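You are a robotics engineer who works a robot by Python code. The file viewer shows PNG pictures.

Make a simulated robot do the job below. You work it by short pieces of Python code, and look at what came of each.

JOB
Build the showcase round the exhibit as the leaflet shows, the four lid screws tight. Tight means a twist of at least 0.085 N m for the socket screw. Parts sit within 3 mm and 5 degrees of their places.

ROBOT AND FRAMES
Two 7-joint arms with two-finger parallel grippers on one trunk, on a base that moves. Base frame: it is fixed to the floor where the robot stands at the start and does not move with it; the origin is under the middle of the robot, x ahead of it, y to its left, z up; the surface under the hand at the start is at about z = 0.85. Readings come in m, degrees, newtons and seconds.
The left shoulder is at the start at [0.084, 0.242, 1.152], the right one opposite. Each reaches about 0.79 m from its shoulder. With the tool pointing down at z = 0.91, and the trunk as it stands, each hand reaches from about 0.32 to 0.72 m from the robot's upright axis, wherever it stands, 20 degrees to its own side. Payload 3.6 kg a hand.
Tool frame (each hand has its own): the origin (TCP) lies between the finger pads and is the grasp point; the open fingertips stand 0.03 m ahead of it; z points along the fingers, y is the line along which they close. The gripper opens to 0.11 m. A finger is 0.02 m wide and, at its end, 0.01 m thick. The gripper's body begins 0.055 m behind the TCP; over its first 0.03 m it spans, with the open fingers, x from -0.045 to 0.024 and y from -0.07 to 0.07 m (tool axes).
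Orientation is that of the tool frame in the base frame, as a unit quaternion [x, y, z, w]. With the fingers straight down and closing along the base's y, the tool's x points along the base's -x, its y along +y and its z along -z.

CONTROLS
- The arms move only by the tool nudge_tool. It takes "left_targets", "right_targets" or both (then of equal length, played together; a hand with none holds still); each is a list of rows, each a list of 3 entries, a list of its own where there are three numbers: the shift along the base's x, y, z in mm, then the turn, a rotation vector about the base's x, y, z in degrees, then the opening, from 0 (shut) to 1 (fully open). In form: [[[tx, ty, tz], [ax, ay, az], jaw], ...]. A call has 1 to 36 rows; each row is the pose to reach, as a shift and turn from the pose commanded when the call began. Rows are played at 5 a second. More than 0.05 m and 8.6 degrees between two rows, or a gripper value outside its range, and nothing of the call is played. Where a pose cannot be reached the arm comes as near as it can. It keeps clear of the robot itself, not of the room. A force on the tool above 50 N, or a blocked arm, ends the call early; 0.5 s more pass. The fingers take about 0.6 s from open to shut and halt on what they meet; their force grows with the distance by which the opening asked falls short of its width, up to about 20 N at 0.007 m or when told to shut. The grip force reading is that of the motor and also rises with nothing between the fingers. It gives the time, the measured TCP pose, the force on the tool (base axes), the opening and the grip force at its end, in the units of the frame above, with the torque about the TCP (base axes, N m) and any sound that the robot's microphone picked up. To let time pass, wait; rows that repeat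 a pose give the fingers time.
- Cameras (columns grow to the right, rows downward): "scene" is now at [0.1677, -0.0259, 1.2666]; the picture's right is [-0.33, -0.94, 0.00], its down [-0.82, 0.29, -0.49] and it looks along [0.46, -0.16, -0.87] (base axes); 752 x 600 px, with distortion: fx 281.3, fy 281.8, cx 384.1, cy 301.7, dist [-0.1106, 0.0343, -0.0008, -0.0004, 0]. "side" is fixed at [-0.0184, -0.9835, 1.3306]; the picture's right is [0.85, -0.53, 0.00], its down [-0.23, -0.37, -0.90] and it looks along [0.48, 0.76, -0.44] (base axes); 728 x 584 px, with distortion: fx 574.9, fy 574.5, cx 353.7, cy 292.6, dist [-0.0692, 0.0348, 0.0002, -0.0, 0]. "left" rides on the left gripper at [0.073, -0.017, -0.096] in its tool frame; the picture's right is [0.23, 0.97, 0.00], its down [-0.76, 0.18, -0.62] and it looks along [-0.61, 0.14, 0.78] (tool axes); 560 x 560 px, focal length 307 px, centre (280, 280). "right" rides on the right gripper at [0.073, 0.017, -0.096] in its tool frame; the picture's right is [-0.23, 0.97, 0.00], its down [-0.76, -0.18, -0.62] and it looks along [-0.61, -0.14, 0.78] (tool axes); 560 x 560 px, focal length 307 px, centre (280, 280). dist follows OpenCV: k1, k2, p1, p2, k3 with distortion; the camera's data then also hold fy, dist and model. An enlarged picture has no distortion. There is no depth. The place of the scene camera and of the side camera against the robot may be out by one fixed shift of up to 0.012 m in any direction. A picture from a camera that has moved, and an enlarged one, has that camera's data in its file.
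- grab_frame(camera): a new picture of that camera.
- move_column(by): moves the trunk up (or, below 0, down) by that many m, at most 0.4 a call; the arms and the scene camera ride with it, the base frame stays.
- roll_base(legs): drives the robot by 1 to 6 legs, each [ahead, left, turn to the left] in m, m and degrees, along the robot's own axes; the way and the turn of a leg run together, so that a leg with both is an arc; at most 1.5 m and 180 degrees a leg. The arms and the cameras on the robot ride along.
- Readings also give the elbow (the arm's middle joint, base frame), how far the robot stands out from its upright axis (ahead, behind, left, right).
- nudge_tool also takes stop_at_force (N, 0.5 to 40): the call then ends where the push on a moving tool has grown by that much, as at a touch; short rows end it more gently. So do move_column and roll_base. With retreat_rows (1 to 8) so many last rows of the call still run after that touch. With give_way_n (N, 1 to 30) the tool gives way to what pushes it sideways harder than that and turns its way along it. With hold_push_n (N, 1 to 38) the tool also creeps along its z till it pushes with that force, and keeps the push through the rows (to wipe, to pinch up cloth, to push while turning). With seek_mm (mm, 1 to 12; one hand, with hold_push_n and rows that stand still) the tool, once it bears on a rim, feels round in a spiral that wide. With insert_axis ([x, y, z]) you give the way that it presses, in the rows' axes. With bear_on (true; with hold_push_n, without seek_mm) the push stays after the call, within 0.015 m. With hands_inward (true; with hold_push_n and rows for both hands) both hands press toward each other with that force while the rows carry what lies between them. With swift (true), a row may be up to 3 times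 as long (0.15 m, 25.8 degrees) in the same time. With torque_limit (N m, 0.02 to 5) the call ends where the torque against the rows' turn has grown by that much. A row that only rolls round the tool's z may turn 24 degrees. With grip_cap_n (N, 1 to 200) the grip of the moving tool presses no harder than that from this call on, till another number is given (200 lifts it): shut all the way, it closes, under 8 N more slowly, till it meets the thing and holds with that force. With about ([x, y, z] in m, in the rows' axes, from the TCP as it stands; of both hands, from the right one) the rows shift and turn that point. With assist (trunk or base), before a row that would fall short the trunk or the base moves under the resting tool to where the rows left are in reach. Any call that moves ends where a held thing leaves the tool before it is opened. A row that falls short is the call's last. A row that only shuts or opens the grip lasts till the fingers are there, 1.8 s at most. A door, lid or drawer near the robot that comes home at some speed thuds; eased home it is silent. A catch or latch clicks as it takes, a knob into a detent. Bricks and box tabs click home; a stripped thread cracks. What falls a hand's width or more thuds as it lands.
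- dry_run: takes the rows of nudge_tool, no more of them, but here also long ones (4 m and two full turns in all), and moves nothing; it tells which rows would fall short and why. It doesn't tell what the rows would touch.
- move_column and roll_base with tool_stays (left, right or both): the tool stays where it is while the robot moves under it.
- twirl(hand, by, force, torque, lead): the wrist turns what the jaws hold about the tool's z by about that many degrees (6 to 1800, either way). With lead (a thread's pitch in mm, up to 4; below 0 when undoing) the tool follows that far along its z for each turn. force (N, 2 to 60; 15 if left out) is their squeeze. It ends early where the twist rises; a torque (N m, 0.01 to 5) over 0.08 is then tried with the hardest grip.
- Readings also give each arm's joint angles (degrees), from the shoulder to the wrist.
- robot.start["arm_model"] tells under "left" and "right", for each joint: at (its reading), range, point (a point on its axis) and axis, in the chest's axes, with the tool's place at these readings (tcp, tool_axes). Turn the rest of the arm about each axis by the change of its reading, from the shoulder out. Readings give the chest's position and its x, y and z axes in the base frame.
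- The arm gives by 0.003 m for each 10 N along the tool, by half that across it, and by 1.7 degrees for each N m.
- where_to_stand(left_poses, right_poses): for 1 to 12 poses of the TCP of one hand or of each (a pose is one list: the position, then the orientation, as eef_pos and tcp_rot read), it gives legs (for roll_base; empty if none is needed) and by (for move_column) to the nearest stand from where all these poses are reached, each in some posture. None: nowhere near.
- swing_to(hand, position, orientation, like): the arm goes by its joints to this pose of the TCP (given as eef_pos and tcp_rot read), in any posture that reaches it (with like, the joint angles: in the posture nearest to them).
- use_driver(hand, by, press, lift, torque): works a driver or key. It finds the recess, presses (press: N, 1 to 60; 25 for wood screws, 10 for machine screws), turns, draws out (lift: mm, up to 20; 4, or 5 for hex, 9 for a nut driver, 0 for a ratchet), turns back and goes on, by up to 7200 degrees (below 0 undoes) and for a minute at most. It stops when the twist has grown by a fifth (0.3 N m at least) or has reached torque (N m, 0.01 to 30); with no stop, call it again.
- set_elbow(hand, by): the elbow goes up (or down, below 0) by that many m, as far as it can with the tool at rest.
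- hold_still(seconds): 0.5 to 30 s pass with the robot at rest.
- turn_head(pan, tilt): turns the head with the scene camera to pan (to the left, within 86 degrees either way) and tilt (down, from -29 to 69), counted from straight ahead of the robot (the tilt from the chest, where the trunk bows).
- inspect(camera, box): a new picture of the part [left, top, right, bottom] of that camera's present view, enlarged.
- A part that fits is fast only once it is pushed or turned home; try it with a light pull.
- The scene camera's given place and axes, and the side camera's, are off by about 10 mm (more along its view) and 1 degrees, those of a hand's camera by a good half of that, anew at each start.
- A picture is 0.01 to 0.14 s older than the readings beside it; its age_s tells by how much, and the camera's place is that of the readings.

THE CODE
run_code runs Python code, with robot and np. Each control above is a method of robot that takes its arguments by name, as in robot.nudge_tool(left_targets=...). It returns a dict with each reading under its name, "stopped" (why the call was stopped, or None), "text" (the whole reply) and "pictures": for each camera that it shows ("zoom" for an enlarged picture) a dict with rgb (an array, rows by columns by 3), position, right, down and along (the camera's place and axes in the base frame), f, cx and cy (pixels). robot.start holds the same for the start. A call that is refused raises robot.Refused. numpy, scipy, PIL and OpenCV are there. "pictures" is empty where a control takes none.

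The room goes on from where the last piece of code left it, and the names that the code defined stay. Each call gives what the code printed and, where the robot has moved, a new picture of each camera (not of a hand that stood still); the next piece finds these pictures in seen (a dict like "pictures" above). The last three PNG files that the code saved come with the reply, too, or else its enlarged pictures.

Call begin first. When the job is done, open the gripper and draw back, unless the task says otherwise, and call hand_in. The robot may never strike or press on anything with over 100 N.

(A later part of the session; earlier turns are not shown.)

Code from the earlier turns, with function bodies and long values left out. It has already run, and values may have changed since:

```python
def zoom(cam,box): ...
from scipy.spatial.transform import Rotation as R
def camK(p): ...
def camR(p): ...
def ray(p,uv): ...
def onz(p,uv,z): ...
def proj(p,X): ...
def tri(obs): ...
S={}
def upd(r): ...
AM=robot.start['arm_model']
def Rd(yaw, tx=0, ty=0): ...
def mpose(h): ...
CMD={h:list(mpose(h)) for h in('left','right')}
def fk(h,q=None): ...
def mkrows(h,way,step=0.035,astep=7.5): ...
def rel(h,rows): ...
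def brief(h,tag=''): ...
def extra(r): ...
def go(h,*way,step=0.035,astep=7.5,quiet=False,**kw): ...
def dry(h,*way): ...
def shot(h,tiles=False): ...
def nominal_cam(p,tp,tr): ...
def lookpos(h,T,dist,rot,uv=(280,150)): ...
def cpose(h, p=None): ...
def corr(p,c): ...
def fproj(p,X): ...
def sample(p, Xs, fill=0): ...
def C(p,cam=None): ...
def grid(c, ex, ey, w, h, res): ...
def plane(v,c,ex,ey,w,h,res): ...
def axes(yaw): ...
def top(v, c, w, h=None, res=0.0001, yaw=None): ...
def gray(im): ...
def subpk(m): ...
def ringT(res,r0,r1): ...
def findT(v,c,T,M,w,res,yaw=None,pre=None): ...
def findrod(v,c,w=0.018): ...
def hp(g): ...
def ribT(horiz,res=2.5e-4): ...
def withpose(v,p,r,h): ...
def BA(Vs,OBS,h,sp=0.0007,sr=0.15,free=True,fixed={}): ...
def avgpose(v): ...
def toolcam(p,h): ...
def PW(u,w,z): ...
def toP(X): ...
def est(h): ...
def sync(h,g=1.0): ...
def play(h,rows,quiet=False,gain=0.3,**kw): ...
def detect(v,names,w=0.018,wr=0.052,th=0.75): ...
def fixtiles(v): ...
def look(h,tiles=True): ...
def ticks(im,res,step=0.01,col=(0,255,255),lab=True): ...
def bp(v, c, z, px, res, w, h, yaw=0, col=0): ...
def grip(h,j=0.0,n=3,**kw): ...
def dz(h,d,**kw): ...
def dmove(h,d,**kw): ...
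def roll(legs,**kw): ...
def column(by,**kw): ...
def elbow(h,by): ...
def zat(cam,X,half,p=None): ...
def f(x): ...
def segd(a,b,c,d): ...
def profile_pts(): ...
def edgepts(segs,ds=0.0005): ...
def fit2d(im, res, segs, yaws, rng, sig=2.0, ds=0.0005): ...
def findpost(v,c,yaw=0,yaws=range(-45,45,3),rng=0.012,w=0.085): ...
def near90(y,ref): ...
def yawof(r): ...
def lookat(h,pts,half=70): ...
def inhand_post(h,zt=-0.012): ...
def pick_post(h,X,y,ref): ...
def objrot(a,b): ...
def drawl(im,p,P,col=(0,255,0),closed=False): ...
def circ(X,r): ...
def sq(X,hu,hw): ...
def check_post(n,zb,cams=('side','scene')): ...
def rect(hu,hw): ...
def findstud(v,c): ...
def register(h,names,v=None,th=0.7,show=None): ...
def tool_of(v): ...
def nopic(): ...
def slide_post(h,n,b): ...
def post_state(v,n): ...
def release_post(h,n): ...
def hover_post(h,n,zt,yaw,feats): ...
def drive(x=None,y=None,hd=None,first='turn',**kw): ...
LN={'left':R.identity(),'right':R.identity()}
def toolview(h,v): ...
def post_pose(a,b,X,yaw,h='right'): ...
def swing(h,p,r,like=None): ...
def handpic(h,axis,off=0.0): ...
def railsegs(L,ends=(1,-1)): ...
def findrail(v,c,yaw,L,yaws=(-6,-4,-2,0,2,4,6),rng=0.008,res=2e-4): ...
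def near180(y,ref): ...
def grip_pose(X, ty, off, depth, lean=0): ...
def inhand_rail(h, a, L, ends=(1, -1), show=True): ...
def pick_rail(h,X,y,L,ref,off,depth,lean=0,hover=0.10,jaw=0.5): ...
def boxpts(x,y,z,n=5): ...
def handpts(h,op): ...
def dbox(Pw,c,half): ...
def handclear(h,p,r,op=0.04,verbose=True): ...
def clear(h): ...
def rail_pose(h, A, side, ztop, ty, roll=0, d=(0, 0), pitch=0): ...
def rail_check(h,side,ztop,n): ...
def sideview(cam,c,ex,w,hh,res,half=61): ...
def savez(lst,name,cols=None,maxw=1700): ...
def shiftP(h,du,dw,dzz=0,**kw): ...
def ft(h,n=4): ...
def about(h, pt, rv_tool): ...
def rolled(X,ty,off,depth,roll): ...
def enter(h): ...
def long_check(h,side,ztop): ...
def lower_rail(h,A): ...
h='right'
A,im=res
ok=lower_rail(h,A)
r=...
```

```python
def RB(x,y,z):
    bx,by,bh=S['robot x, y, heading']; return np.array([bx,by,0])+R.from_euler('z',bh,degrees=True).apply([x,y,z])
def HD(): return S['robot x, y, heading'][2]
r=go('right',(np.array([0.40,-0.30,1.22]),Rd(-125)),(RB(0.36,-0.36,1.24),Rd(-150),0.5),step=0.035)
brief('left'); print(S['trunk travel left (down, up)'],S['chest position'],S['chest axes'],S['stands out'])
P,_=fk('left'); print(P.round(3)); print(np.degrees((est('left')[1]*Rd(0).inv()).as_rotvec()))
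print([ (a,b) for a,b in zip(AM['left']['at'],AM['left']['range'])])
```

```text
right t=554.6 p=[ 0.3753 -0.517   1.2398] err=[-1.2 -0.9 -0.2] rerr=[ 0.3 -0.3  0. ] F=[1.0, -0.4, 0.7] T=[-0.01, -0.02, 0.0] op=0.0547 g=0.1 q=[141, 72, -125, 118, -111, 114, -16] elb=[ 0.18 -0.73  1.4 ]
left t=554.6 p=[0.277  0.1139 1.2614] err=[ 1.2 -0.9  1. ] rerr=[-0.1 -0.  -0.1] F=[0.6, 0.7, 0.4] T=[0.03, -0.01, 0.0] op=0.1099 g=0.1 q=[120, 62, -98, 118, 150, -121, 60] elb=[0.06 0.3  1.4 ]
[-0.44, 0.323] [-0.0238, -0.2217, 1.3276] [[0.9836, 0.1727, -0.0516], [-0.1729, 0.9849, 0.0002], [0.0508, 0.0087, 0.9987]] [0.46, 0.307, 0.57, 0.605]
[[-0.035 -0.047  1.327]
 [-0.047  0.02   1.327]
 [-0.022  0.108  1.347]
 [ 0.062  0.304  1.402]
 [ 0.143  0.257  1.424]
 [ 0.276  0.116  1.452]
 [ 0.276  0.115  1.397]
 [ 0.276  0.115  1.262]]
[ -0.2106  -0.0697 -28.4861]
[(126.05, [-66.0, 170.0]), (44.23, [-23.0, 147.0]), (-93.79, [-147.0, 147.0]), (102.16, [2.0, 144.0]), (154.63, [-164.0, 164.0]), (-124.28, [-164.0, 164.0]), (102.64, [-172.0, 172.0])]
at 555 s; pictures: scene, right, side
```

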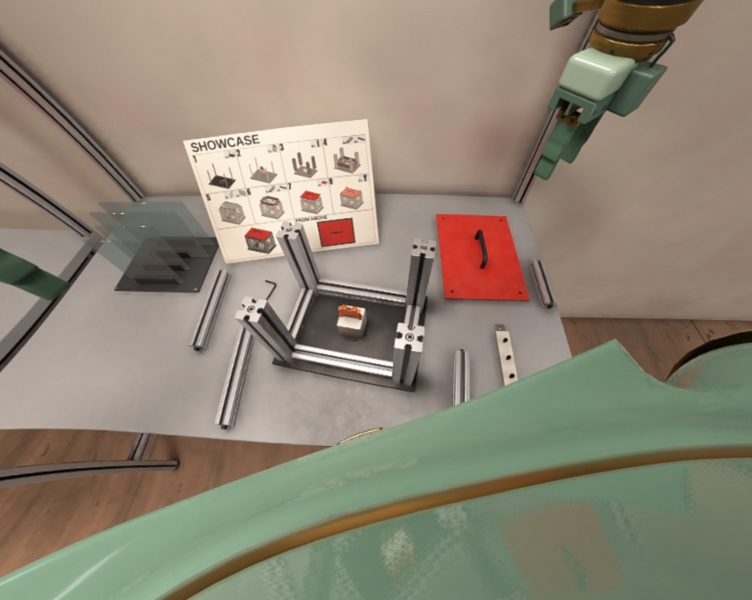

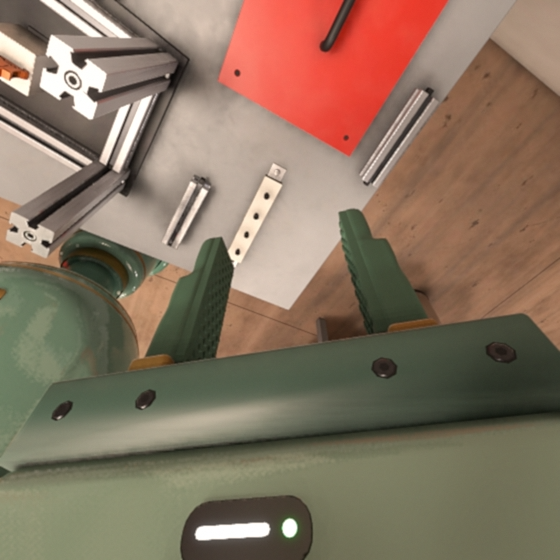

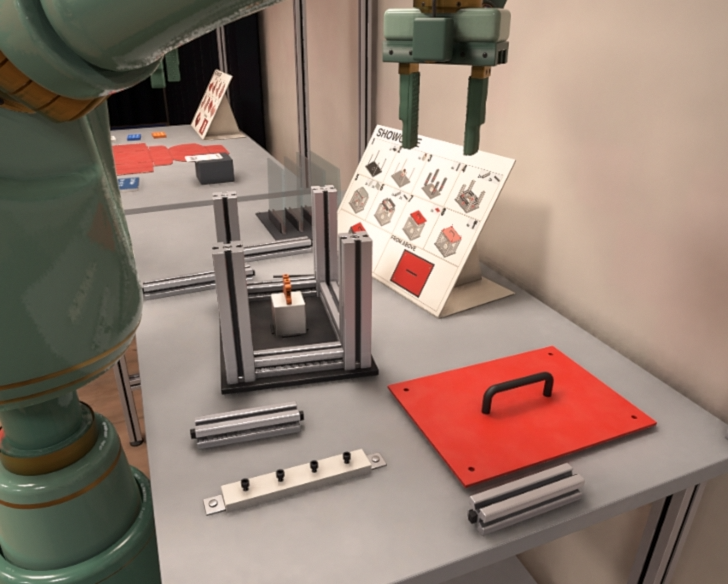

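```python
print(AM['right']['at'],AM['right']['range'])
drive(0.0,0.0,-25,first='move')
h='left'; LN['left']=R.identity()
brief(h); print(S.get("left joints allow a turn about the tool's z of"))
dry(h,(np.array([0.54,0.28,1.16]),Rd(0)),(np.array([0.54,0.28,1.16]),Rd(79.5)))
```

```text
[124.06, 44.77, -86.14, 117.66, -108.56, 124.39, -147.82] [[-66.0, 170.0], [-23.0, 147.0], [-147.0, 147.0], [2.0, 144.0], [-164.0, 164.0], [-164.0, 164.0], [-172.0, 172.0]]
base [-0.0015, 0.0026, -25.3] stopped None chest [0.0171, -0.0085, 1.3271]
left t=558.1 p=[0.457  0.0934 1.2609] err=[ 0.5 -0.   0.7] rerr=[ 0.   0.1 -0. ] F=[0.0, 0.1, 0.6] T=[0.0, 0.01, 0.01] op=0.1099 g=0.1 q=[120, 62, -98, 118, 150, -121, 60] elb=[0.39 0.37 1.4 ]
[250.0, -140.0]
every row is in reach
at 558 s; pictures: scene, right, left, side
```

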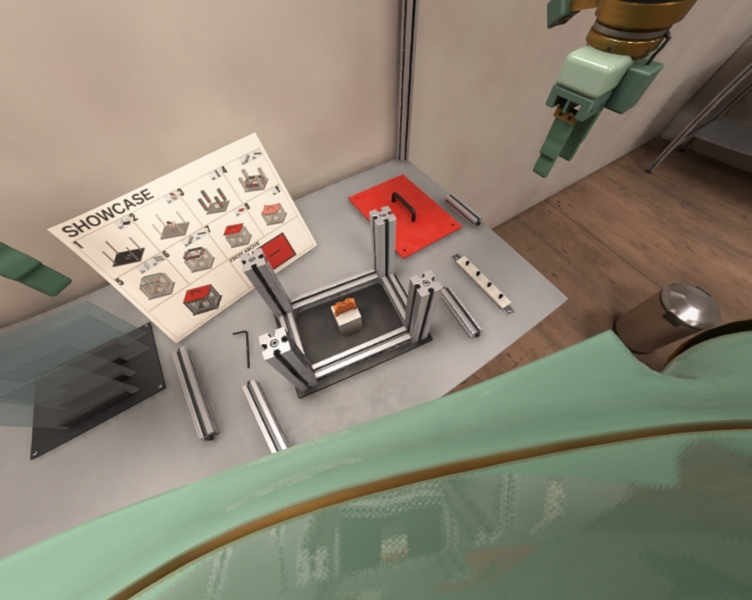

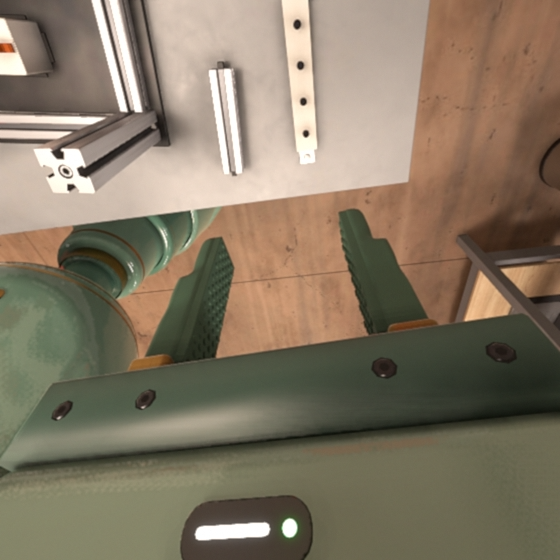

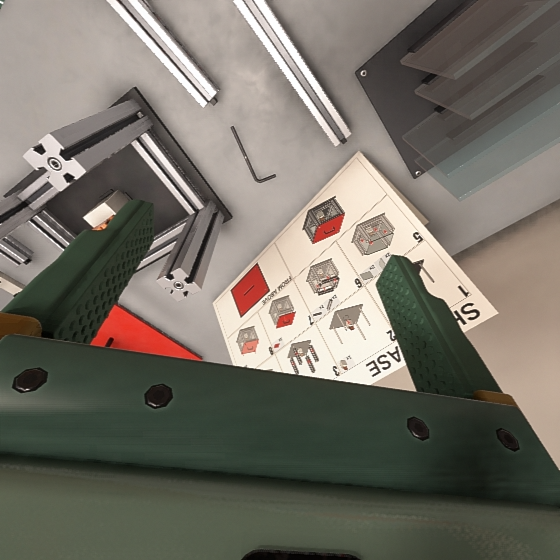

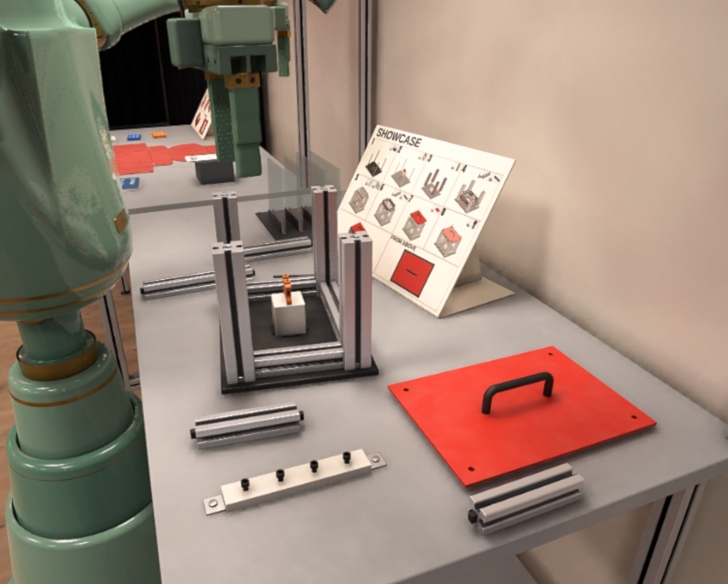

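```python
r=go(h,(np.array([0.54,0.28,1.19]),Rd(0),0.6),(np.array([0.56,0.30,1.15]),Rd(79.5)))
dz(h,0); v1=look(h)
r=go(h,(np.array([0.60,0.25,1.13]),Rd(79.5))); dz(h,0); v2=look(h)
savez([v1['rgb'],v2['rgb']]+[t for t in v2['tiles']],'a.png',3)
```

```text
left t=562.5 p=[0.56   0.2997 1.1502] err=[ 0.  -0.3  0.2] rerr=[ 0.2  0.1 -0.2] F=[-0.2, -0.5, -0.7] T=[-0.01, -0.03, -0.02] op=0.0656 g=0.1 q=[110, 85, -105, 99, 128, -111, 155] elb=[0.32 0.46 1.33]
left t=563.0 p=[0.5581 0.3004 1.1501] err=[-1.6  0.3  0.2] rerr=[ 0.1  0.3 -0. ] F=[-0.3, -0.8, -0.2] T=[0.04, -0.02, 0.01] op=0.0656 g=0.0 q=[110, 86, -105, 99, 128, -111, 155] elb=[0.32 0.46 1.34]
left t=563.8 p=[0.5994 0.25   1.1302] err=[-0.6  0.   0.2] rerr=[0.  0.3 0.1] F=[-0.3, -0.6, -0.2] T=[0.01, 0.01, 0.0] op=0.0656 g=0.0 q=[105, 74, -106, 90, 126, -104, 153] elb=[0.37 0.42 1.34]
left t=564.5 p=[0.5998 0.2498 1.1297] err=[ 0.  -0.4 -0.3] rerr=[-0.1 -0.2 -0.1] F=[0.2, 0.0, -0.2] T=[-0.03, -0.02, 0.01] op=0.0656 g=0.0 q=[105, 74, -106, 90, 126, -103, 153] elb=[0.36 0.42 1.34]
at 564 s; pictures: scene, left, side, a.png
```

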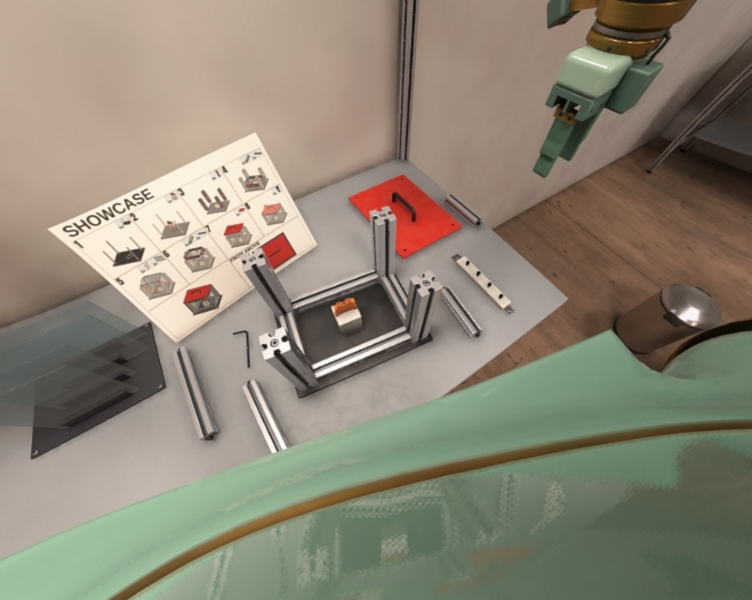

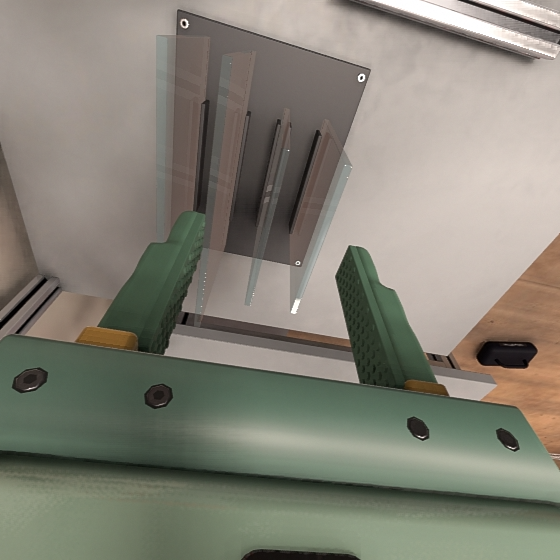

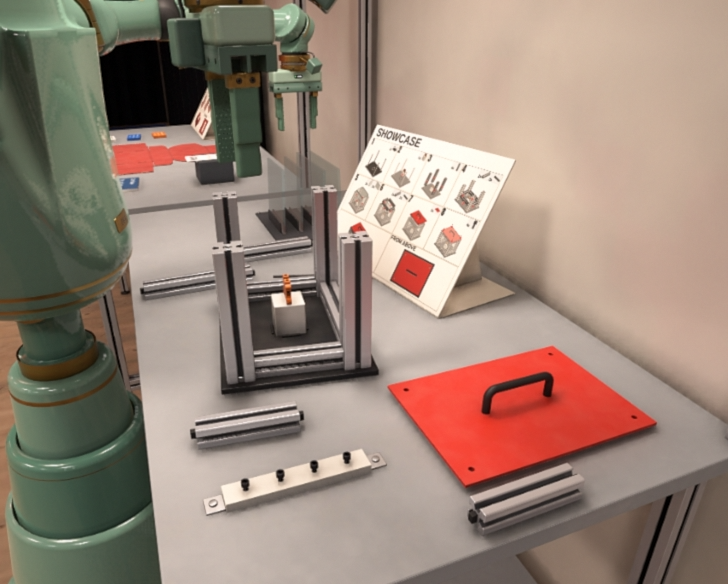

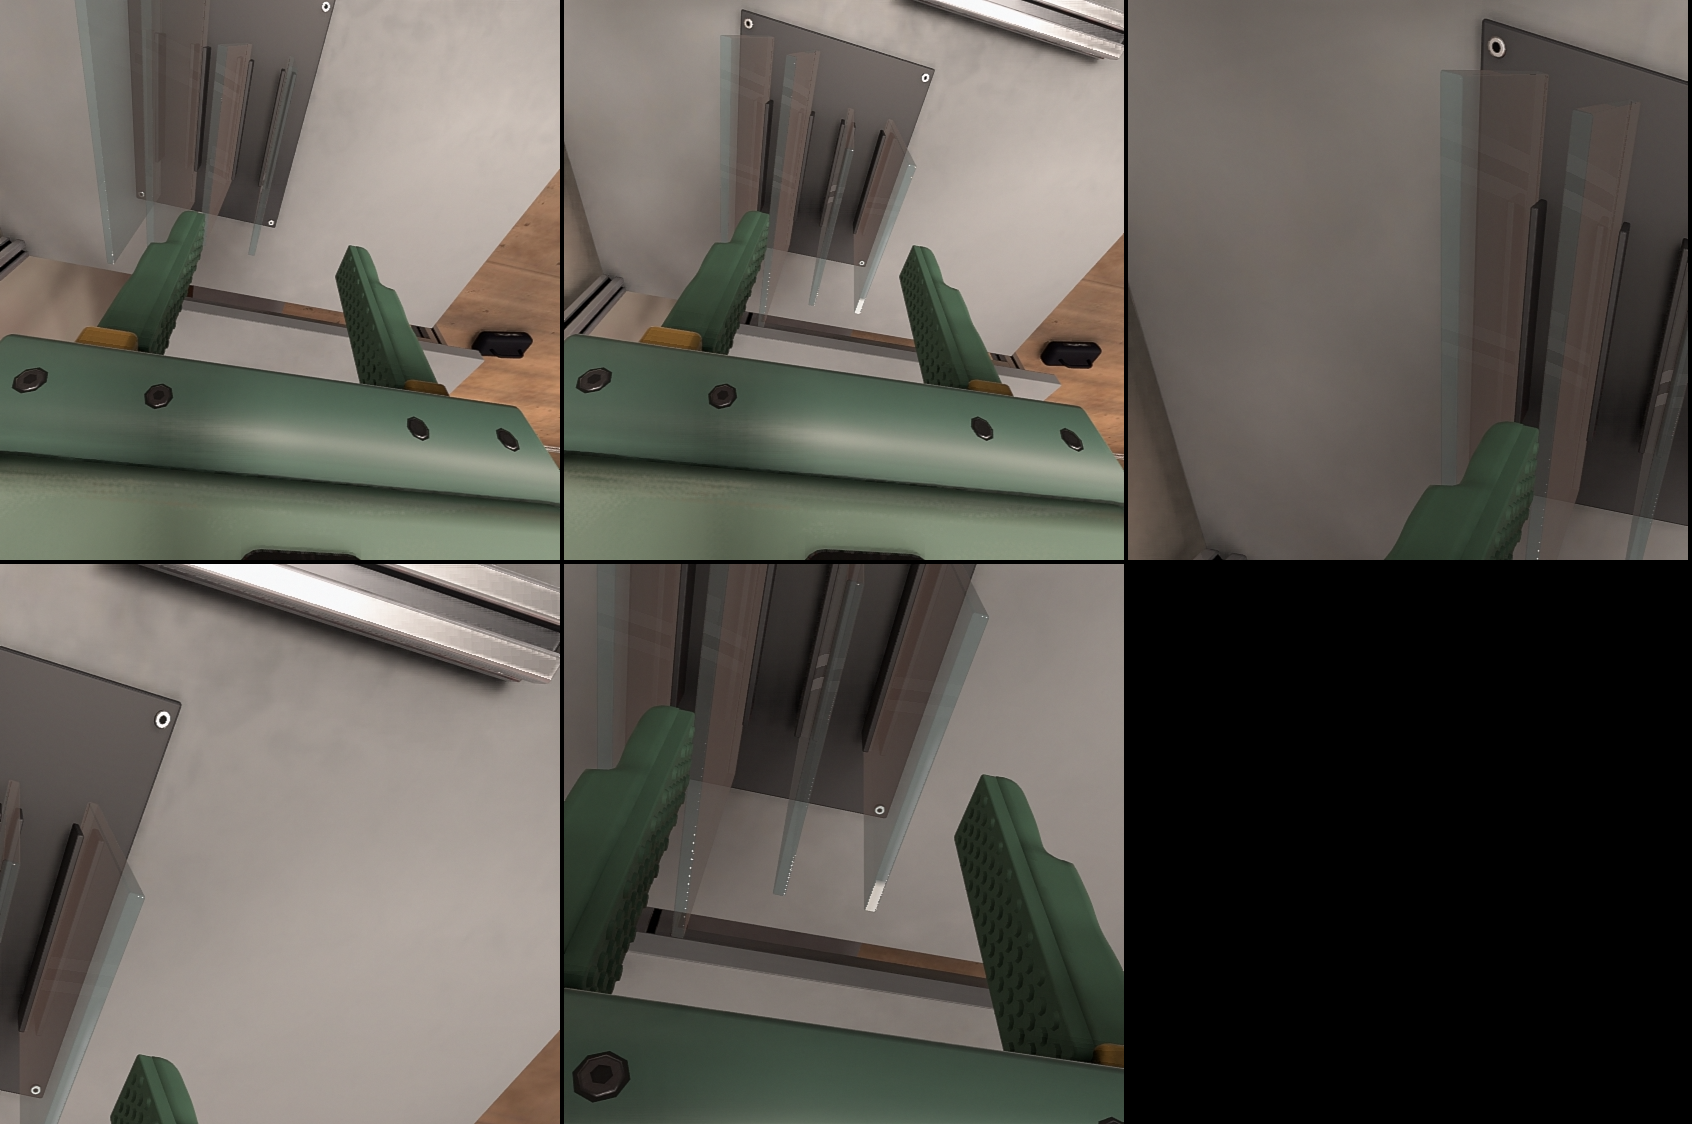

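```python
r=go(h,(np.array([0.57,0.28,1.17]),Rd(-10)),(np.array([0.60,0.315,1.13]),Rd(-100.5)))
dz(h,0); v3=look(h)
RY=-10.5; c=np.array([0.62,0.285,1.008])
ims=[ticks(top(v,c,0.30,0.22,res=2.5e-4,yaw=RY)[0],2.5e-4) for v in (v2,v3)]
savez(ims,'a.png',1)
```

```text
left t=570.1 p=[0.6006 0.3137 1.1301] err=[ 0.6 -1.3  0.1] rerr=[ 0.2 -0.  -0.2] F=[-0.6, -0.5, -0.5] T=[-0.03, -0.03, 0.03] op=0.0656 g=0.1 q=[89, 80, -87, 87, 124, -108, -34] elb=[0.34 0.44 1.33]
left t=570.4 p=[0.6006 0.3138 1.1299] err=[ 0.4 -0.9 -0. ] rerr=[ 0.  -0.1 -0.1] F=[-0.4, -0.3, -0.3] T=[0.03, 0.07, 0.03] op=0.0656 g=0.1 q=[89, 80, -87, 87, 124, -108, -34] elb=[0.34 0.44 1.33]
at 570 s; pictures: scene, left, side, a.png
```

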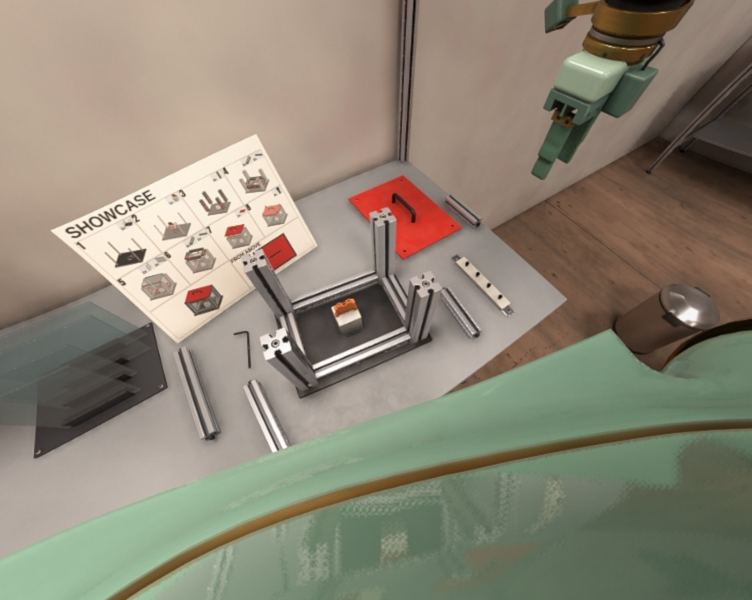

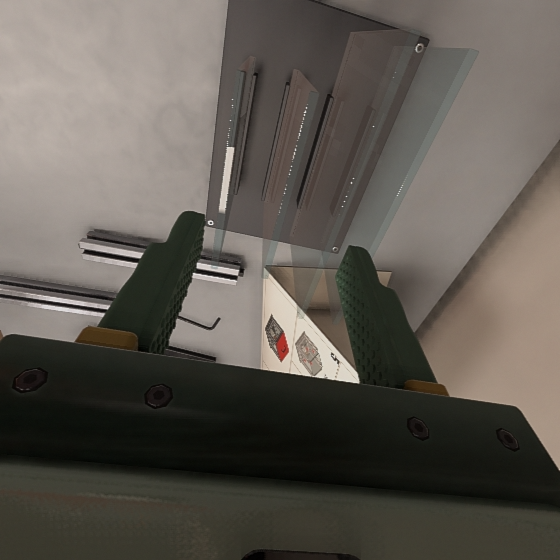

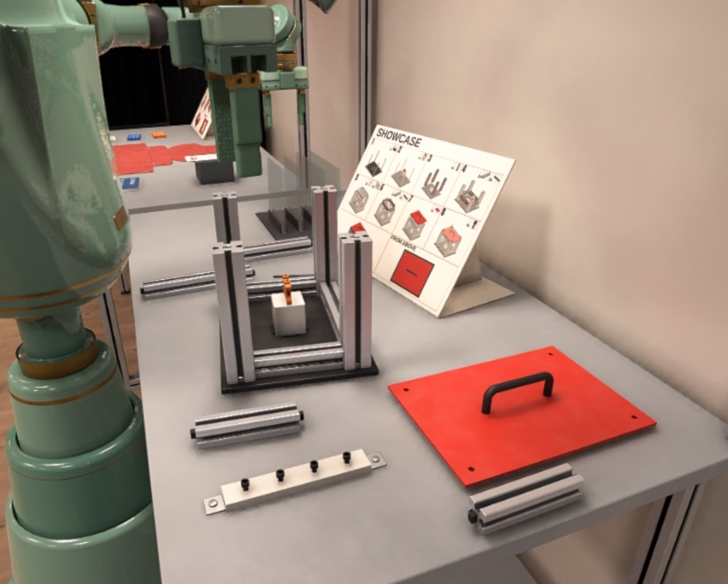

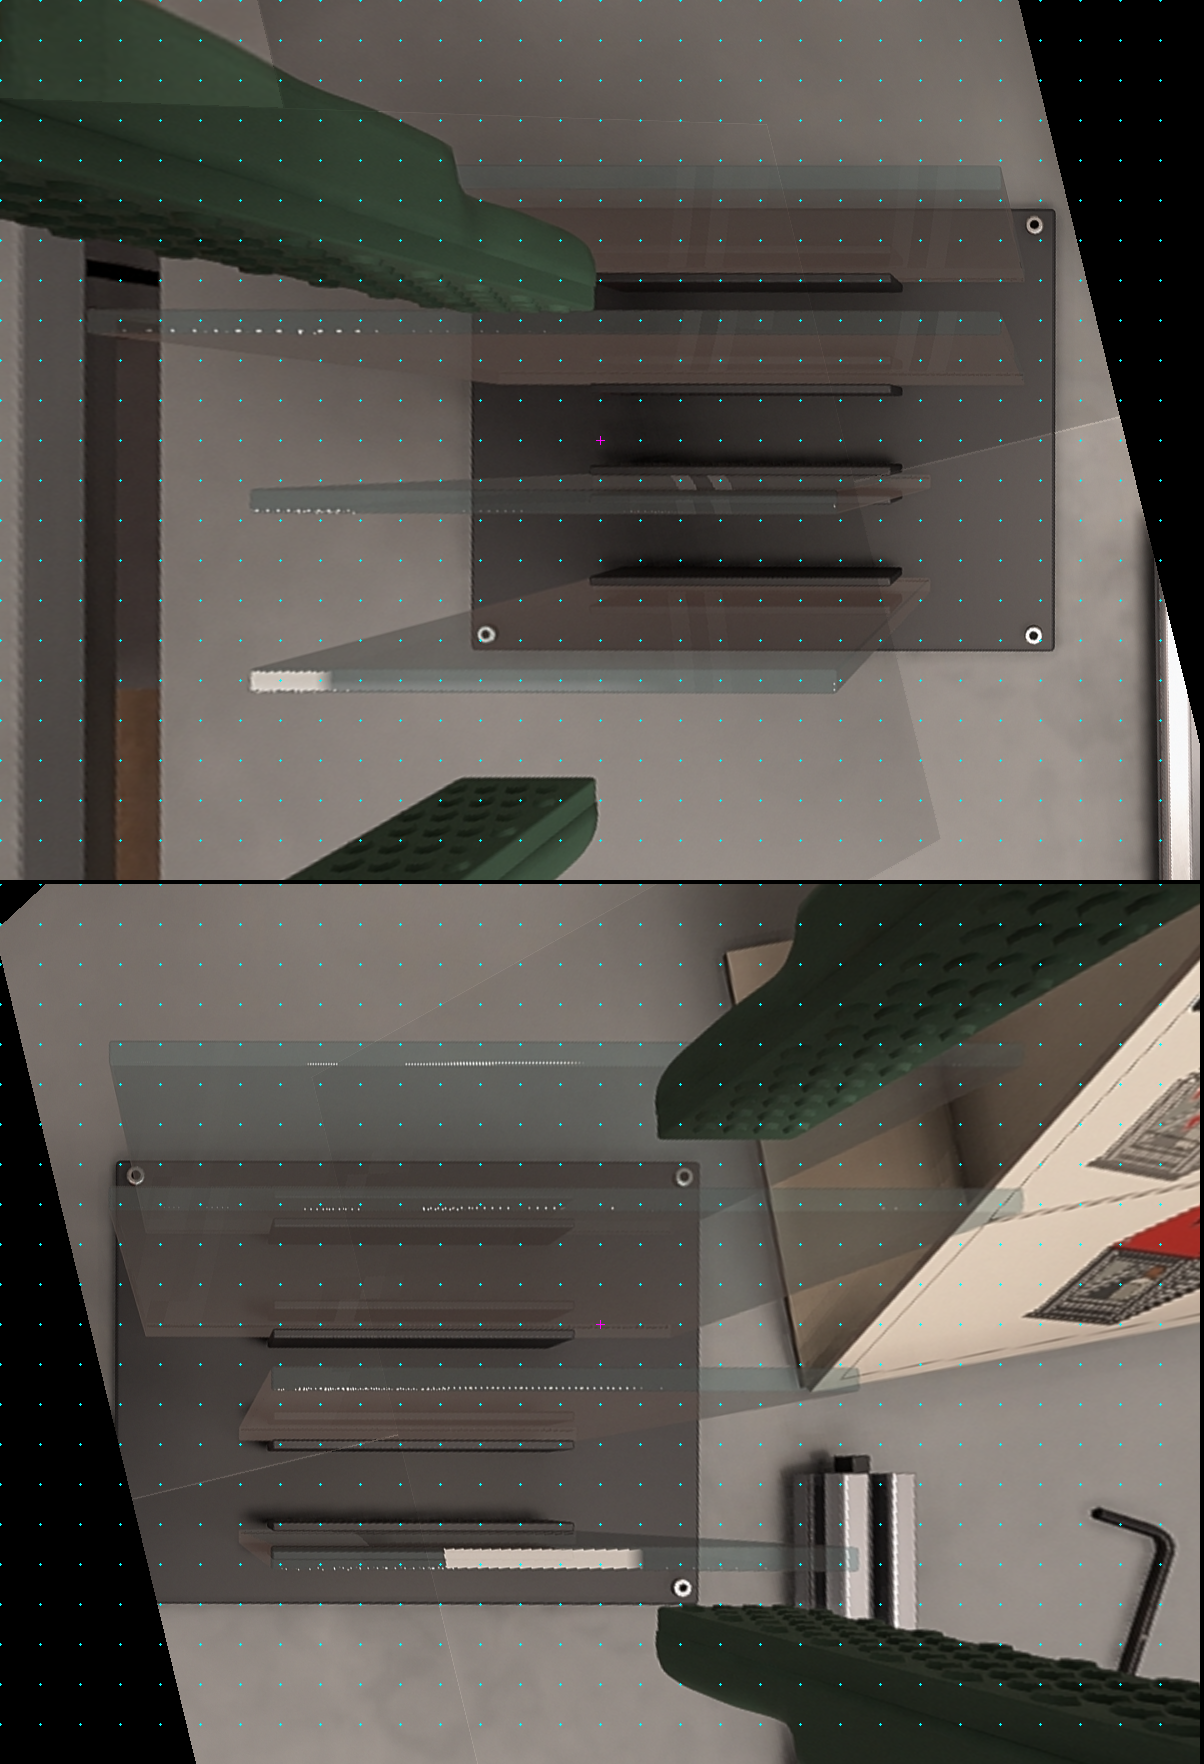

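```python
UR,WR=axes(RY)
def rpt(c,px,py,w,hh,res,yaw):
    U_,W_=axes(yaw); return np.array(c)-W_*((px+.5)*res-w/2)-U_*((py+.5)*res-hh/2)
def tri2(rays):
    A_=np.zeros((3,3));b=np.zeros(3);rs=[]
    for o,q in rays:
        v=(q-o)/np.linalg.norm(q-o);M=np.eye(3)-np.outer(v,v);A_+=M;b+=M@o;rs.append((o,M))
    X=np.linalg.solve(A_,b); return X,[round(1000*np.linalg.norm(M@(X-o)),2) for o,M in rs]
o2=C(v2)['position'];o3=C(v3)['position']
def T23(a,b):
    X,e=tri2([(o2,rpt(c,*a,0.30,0.22,2.5e-4,RY)),(o3,rpt(c,b[0],b[1]-884,0.30,0.22,2.5e-4,RY))]); return np.array([X@UR,X@WR,X[2]]).round(4),e
print('p1 top left',T23((250,681),(272,1557.5)),'right',T23((837,681),(860,1558.5)))
print('p2 top left',T23((250,501),(272,1378.5)),'right',T23((837,502),(860,1379)))
print('p3 top left',T23((87,321),(110,1198)),'right',T23((1001,322),(1023,1199)))
print('p4 top left',T23((87,177),(109,1053)),'right',T23((1001,177),(1023,1054)))
print('p1 bottom right',T23((930,584),(576,1537)),'left',T23((592,584),(239,1537)))
print('p2 bottom right',T23((930,481),(576,1435)))
print('p3 bottom right',T23((1023,379),(670,1332)),'left',T23((497,379),(146,1331)))
print('p4 bottom right',T23((1023,276),(670,1229)))
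print('rack screw',T23((1033,635),(682,1587)),T23((1034,225),(684,1177)),T23((1034,225),(684,1177)))
```

```text
p1 top left (array([0.4993, 0.4755, 1.0135]), [np.float64(0.38), np.float64(0.38)]) right (array([0.4992, 0.3324, 1.0137]), [np.float64(0.23), np.float64(0.23)])
p2 top left (array([0.543 , 0.4755, 1.0135]), [np.float64(0.26), np.float64(0.26)]) right (array([0.5428, 0.3324, 1.0137]), [np.float64(0.29), np.float64(0.29)])
p3 top left (array([0.5868, 0.515 , 1.0138]), [np.float64(0.28), np.float64(0.28)]) right (array([0.5867, 0.2926, 1.0135]), [np.float64(0.32), np.float64(0.32)])
p4 top left (array([0.622 , 0.5152, 1.0137]), [np.float64(0.39), np.float64(0.39)]) right (array([0.622 , 0.2926, 1.0134]), [np.float64(0.3), np.float64(0.3)])
p1 bottom right (array([0.4952, 0.3326, 0.8577]), [np.float64(0.16), np.float64(0.16)]) left (array([0.4952, 0.4755, 0.8584]), [np.float64(0.12), np.float64(0.12)])
p2 bottom right (array([0.5386, 0.3326, 0.8576]), [np.float64(0.05), np.float64(0.05)])
p3 bottom right (array([0.582 , 0.2932, 0.8584]), [np.float64(0.12), np.float64(0.12)]) left (array([0.582 , 0.5148, 0.8599]), [np.float64(0.24), np.float64(0.24)])
p4 bottom right (array([0.6256, 0.2932, 0.8584]), [np.float64(0.12), np.float64(0.12)])
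rack screw (array([0.4742, 0.2889, 0.8599]), [np.float64(0.24), np.float64(0.24)]) (array([0.6467, 0.2885, 0.8605]), [np.float64(0.2), np.float64(0.2)]) (array([0.6467, 0.2885, 0.8605]), [np.float64(0.2), np.float64(0.2)])
at 570 s; pictures: none, as the robot has not moved
```

```python
PH=0.156; PT=0.0054
PANE={1:(0.4993,1.5,0.143),2:(0.5429,1.6,0.143),3:(0.5867,1.7,0.2225),4:(0.6220,-1.3,0.2225)}
def pane_grip(i,lean=0,d=0.010):
    u,tl,L=PANE[i]; tv=Rd(RY-90,tl); ln=R.from_rotvec([0,lean,0],degrees=True)
    return UR*u+WR*0.4039+[0,0,1.0136]+tv.apply([0,0,d]),tv,ln
p,tv,ln=pane_grip(1)
r=go(h,(p-tv.apply([0,0,0.055]),tv*ln,0.2),step=0.015); dz(h,0)
v=look(h); X=UR*PANE[1][0]+WR*0.4039+[0,0,1.0136]
print(est(h)[0]@UR,est(h)[0]@WR)
savez([ticks(top(v,X,0.18,0.06,res=1.25e-4,yaw=RY)[0],1.25e-4,0.005)],'a.png')
```

```text
left t=572.8 p=[0.5665 0.3048 1.0597] err=[ 0.8 -1.1  1.1] rerr=[-0.1  0.1 -0. ] F=[-0.6, 0.0, 0.3] T=[0.01, 0.02, 0.03] op=0.0222 g=0.1 q=[80, 82, -90, 94, 116, -94, -36] elb=[0.33 0.45 1.31]
left t=573.2 p=[0.5669 0.3051 1.0594] err=[ 1.1 -0.7  0.7] rerr=[-0.  0. -0.] F=[-0.7, -0.5, -0.7] T=[-0.03, 0.03, -0.02] op=0.0222 g=0.0 q=[80, 83, -90, 94, 116, -94, -36] elb=[0.33 0.45 1.31]
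0.5009718422413784 0.4038337561494967
at 573 s; pictures: scene, left, side, a.png
```

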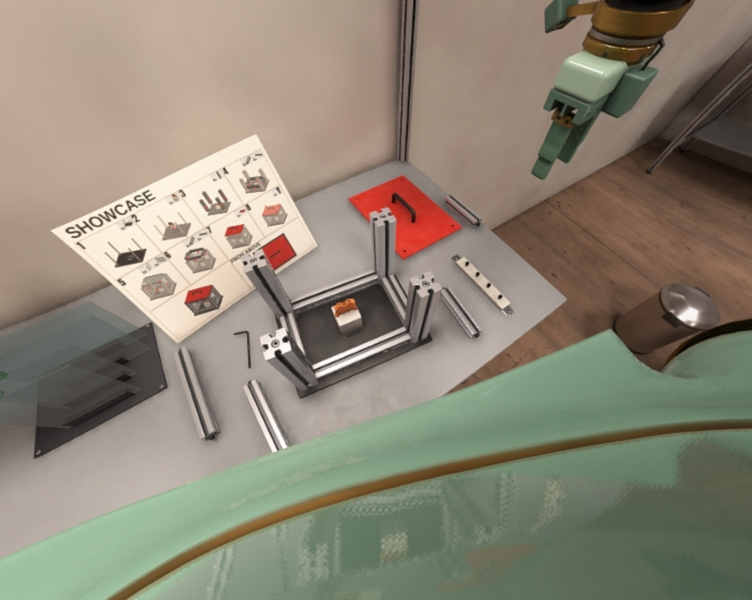

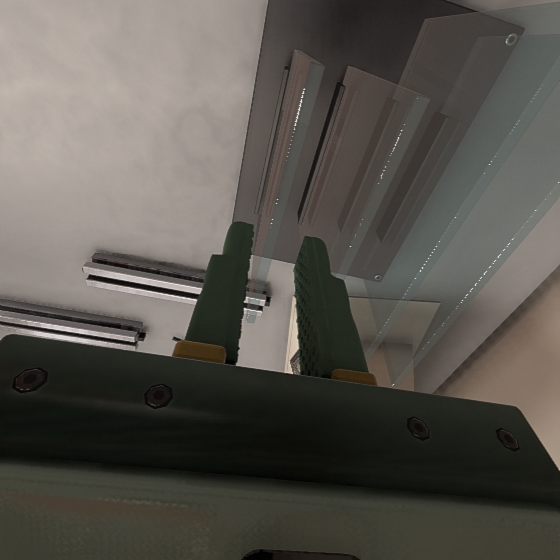

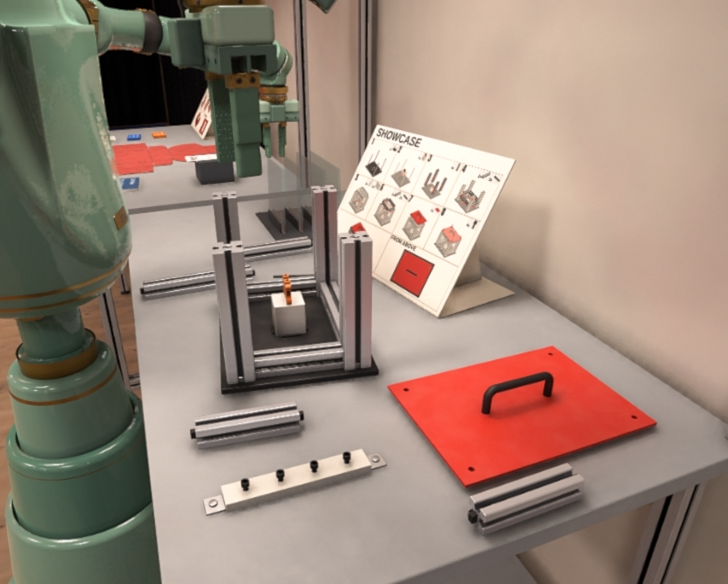

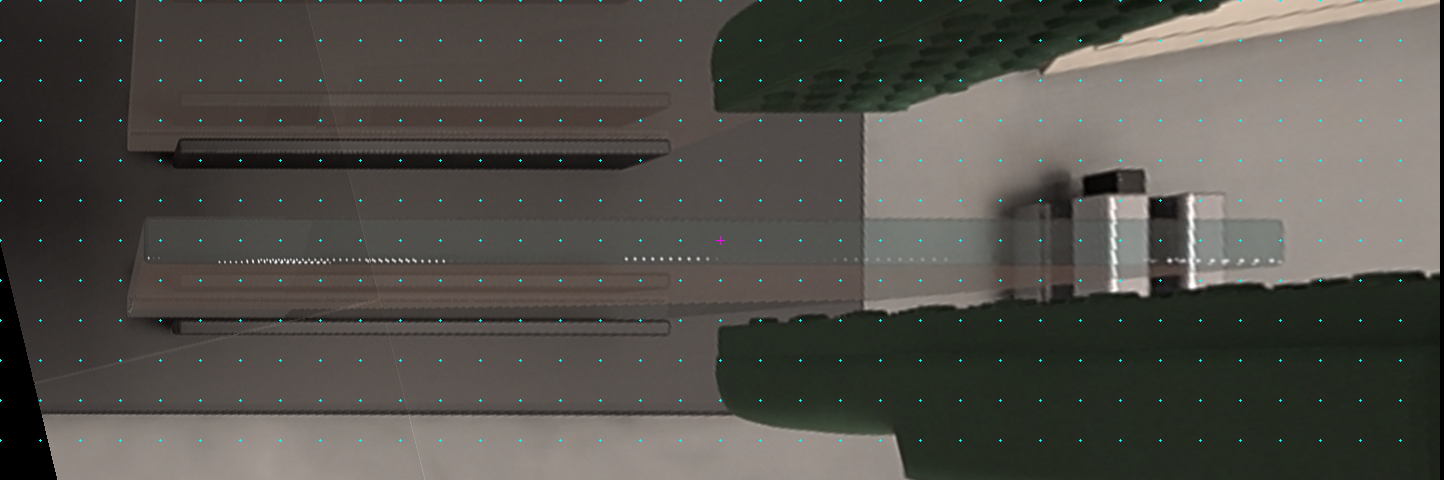

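```python
def pane_take(i,lean=0,dw=0.0006):
    p,tv,ln=pane_grip(i,lean); p=p+WR*dw
    r=go(h,(p,tv*ln),step=0.008,stop_at_force=3)
    if r['bad']: return False
    print('before',ft(h,2)); grip(h,0,4); LN[h]=ln; print('after',ft(h,2))
    p0=CMD[h][0]
    r=go(h,(p0-tv.apply([0,0,0.012]),),step=0.003,stop_at_force=10,gain=0)
    if r['bad']: return False
    r=go(h,(p0-tv.apply([0,0,0.045]),),step=0.006,stop_at_force=6,gain=0)
    print('lifted',ft(h,3))
    return not r['bad']
ok=pane_take(1); print(ok)
```

```text
left t=575.8 p=[0.5656 0.3073 1.0048] err=[1.2 0.5 1.2] rerr=[ 0.   0.1 -0.1] F=[0.4, 0.6, 0.6] T=[0.01, -0.01, 0.01] op=0.0222 g=0.0 q=[73, 80, -92, 90, 111, -83, -40] elb=[0.34 0.44 1.3 ]
before (array([ 0.2802, -0.0113, -0.345 ]), array([ 0.0064, -0.003 , -0.005 ]))
left t=578.2 p=[0.5628 0.3074 1.0045] err=[-1.9  0.4  0.6] rerr=[-0.1  0.1  0.1] F=[-1.9, -1.1, 0.6] T=[0.0, 0.1, -0.1] op=0.0057 g=20.1 q=[73, 80, -92, 90, 111, -83, -40] elb=[0.34 0.44 1.3 ]
after (array([-1.0601, -0.5546,  0.09  ]), array([-0.0354,  0.0989, -0.07  ]))
left t=580.4 p=[0.5644 0.3062 1.0167] err=[-0.6 -0.8  0.8] rerr=[-0.1  0.2  0.1] F=[-0.9, 0.5, -2.1] T=[0.05, 0.14, -0.09] op=0.0057 g=20.1 q=[74, 80, -91, 91, 112, -86, -39] elb=[0.33 0.44 1.3 ]
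left t=582.2 p=[0.5659 0.3057 1.0495] err=[ 0.1 -1.1  0.6] rerr=[ 0.  -0.1  0.3] F=[0.5, -0.7, -1.6] T=[-0.05, 0.03, 0.02] op=0.0057 g=19.6 q=[77, 82, -88, 93, 115, -92, -36] elb=[0.33 0.45 1.31]
lifted (array([-0.0207,  0.1271, -1.69  ]), array([-0.0123, -0.015 , -0.0133]))
True
at 584 s; pictures: scene, left, side
```

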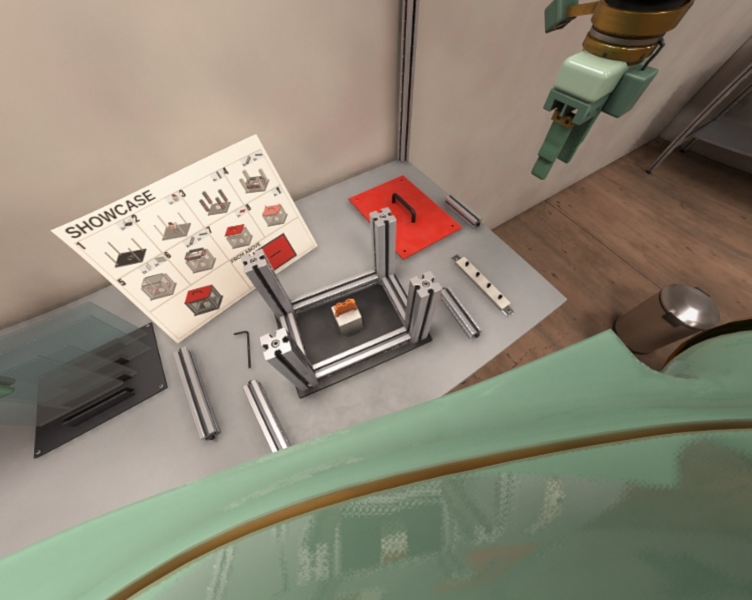

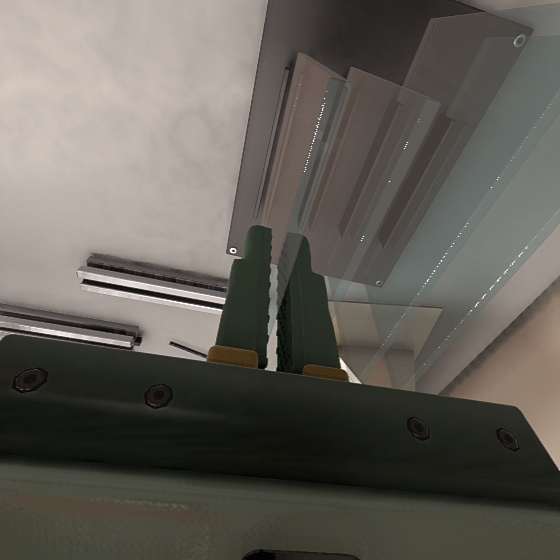

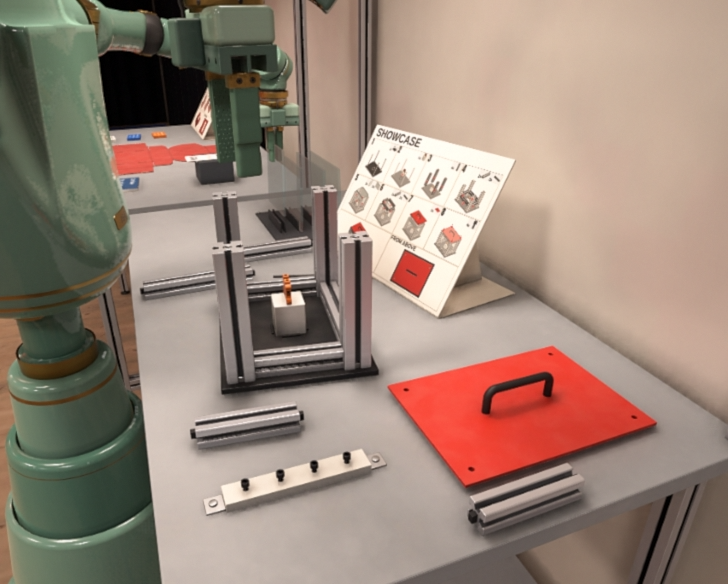

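```python
r=go(h,(CMD[h][0]+[-0.03,0.005,0.03],Rd(RY-90)),(np.array([0.45,0.29,1.25]),),step=0.02)
dz(h,0)
def inhand_pane(h,L,d=0.010):
    v=shot(h,True); t=toolview(h,v); b=np.array([L/2,0,PH-d]); a=np.array([L/2,0,-d])
    t['tiles']+= [zat(h,b,47,t),zat(h,a,60,t)]
    return [ticks(plane(t,q,[0,1,0],[-1,0,0],0.04,0.05,1e-4)[0],1e-4,0.005) for q in(a,b)]+[ticks(plane(t,[0,0,PH-d],[0,1,0],[-1,0,0],0.06,L+0.03,2.5e-4)[0],2.5e-4,0.005)]
savez(inhand_pane(h,0.143),'a.png')
```

```text
left t=586.8 p=[0.4506 0.2881 1.2526] err=[ 0.6 -1.9  2.6] rerr=[-0.1  0.3  0.2] F=[0.4, -0.4, -1.4] T=[-0.01, 0.01, 0.0] op=0.0057 g=20.3 q=[85, 96, -59, 121, 158, -140, 7] elb=[0.27 0.49 1.34]
left t=587.0 p=[0.4507 0.2883 1.2523] err=[ 0.5 -1.2  1.9] rerr=[-0.1  0.2  0.1] F=[1.2, 0.1, -1.7] T=[0.0, 0.02, -0.04] op=0.0057 g=20.1 q=[85, 96, -59, 121, 158, -140, 7] elb=[0.27 0.49 1.34]
at 587 s; pictures: scene, left, side, a.png
```

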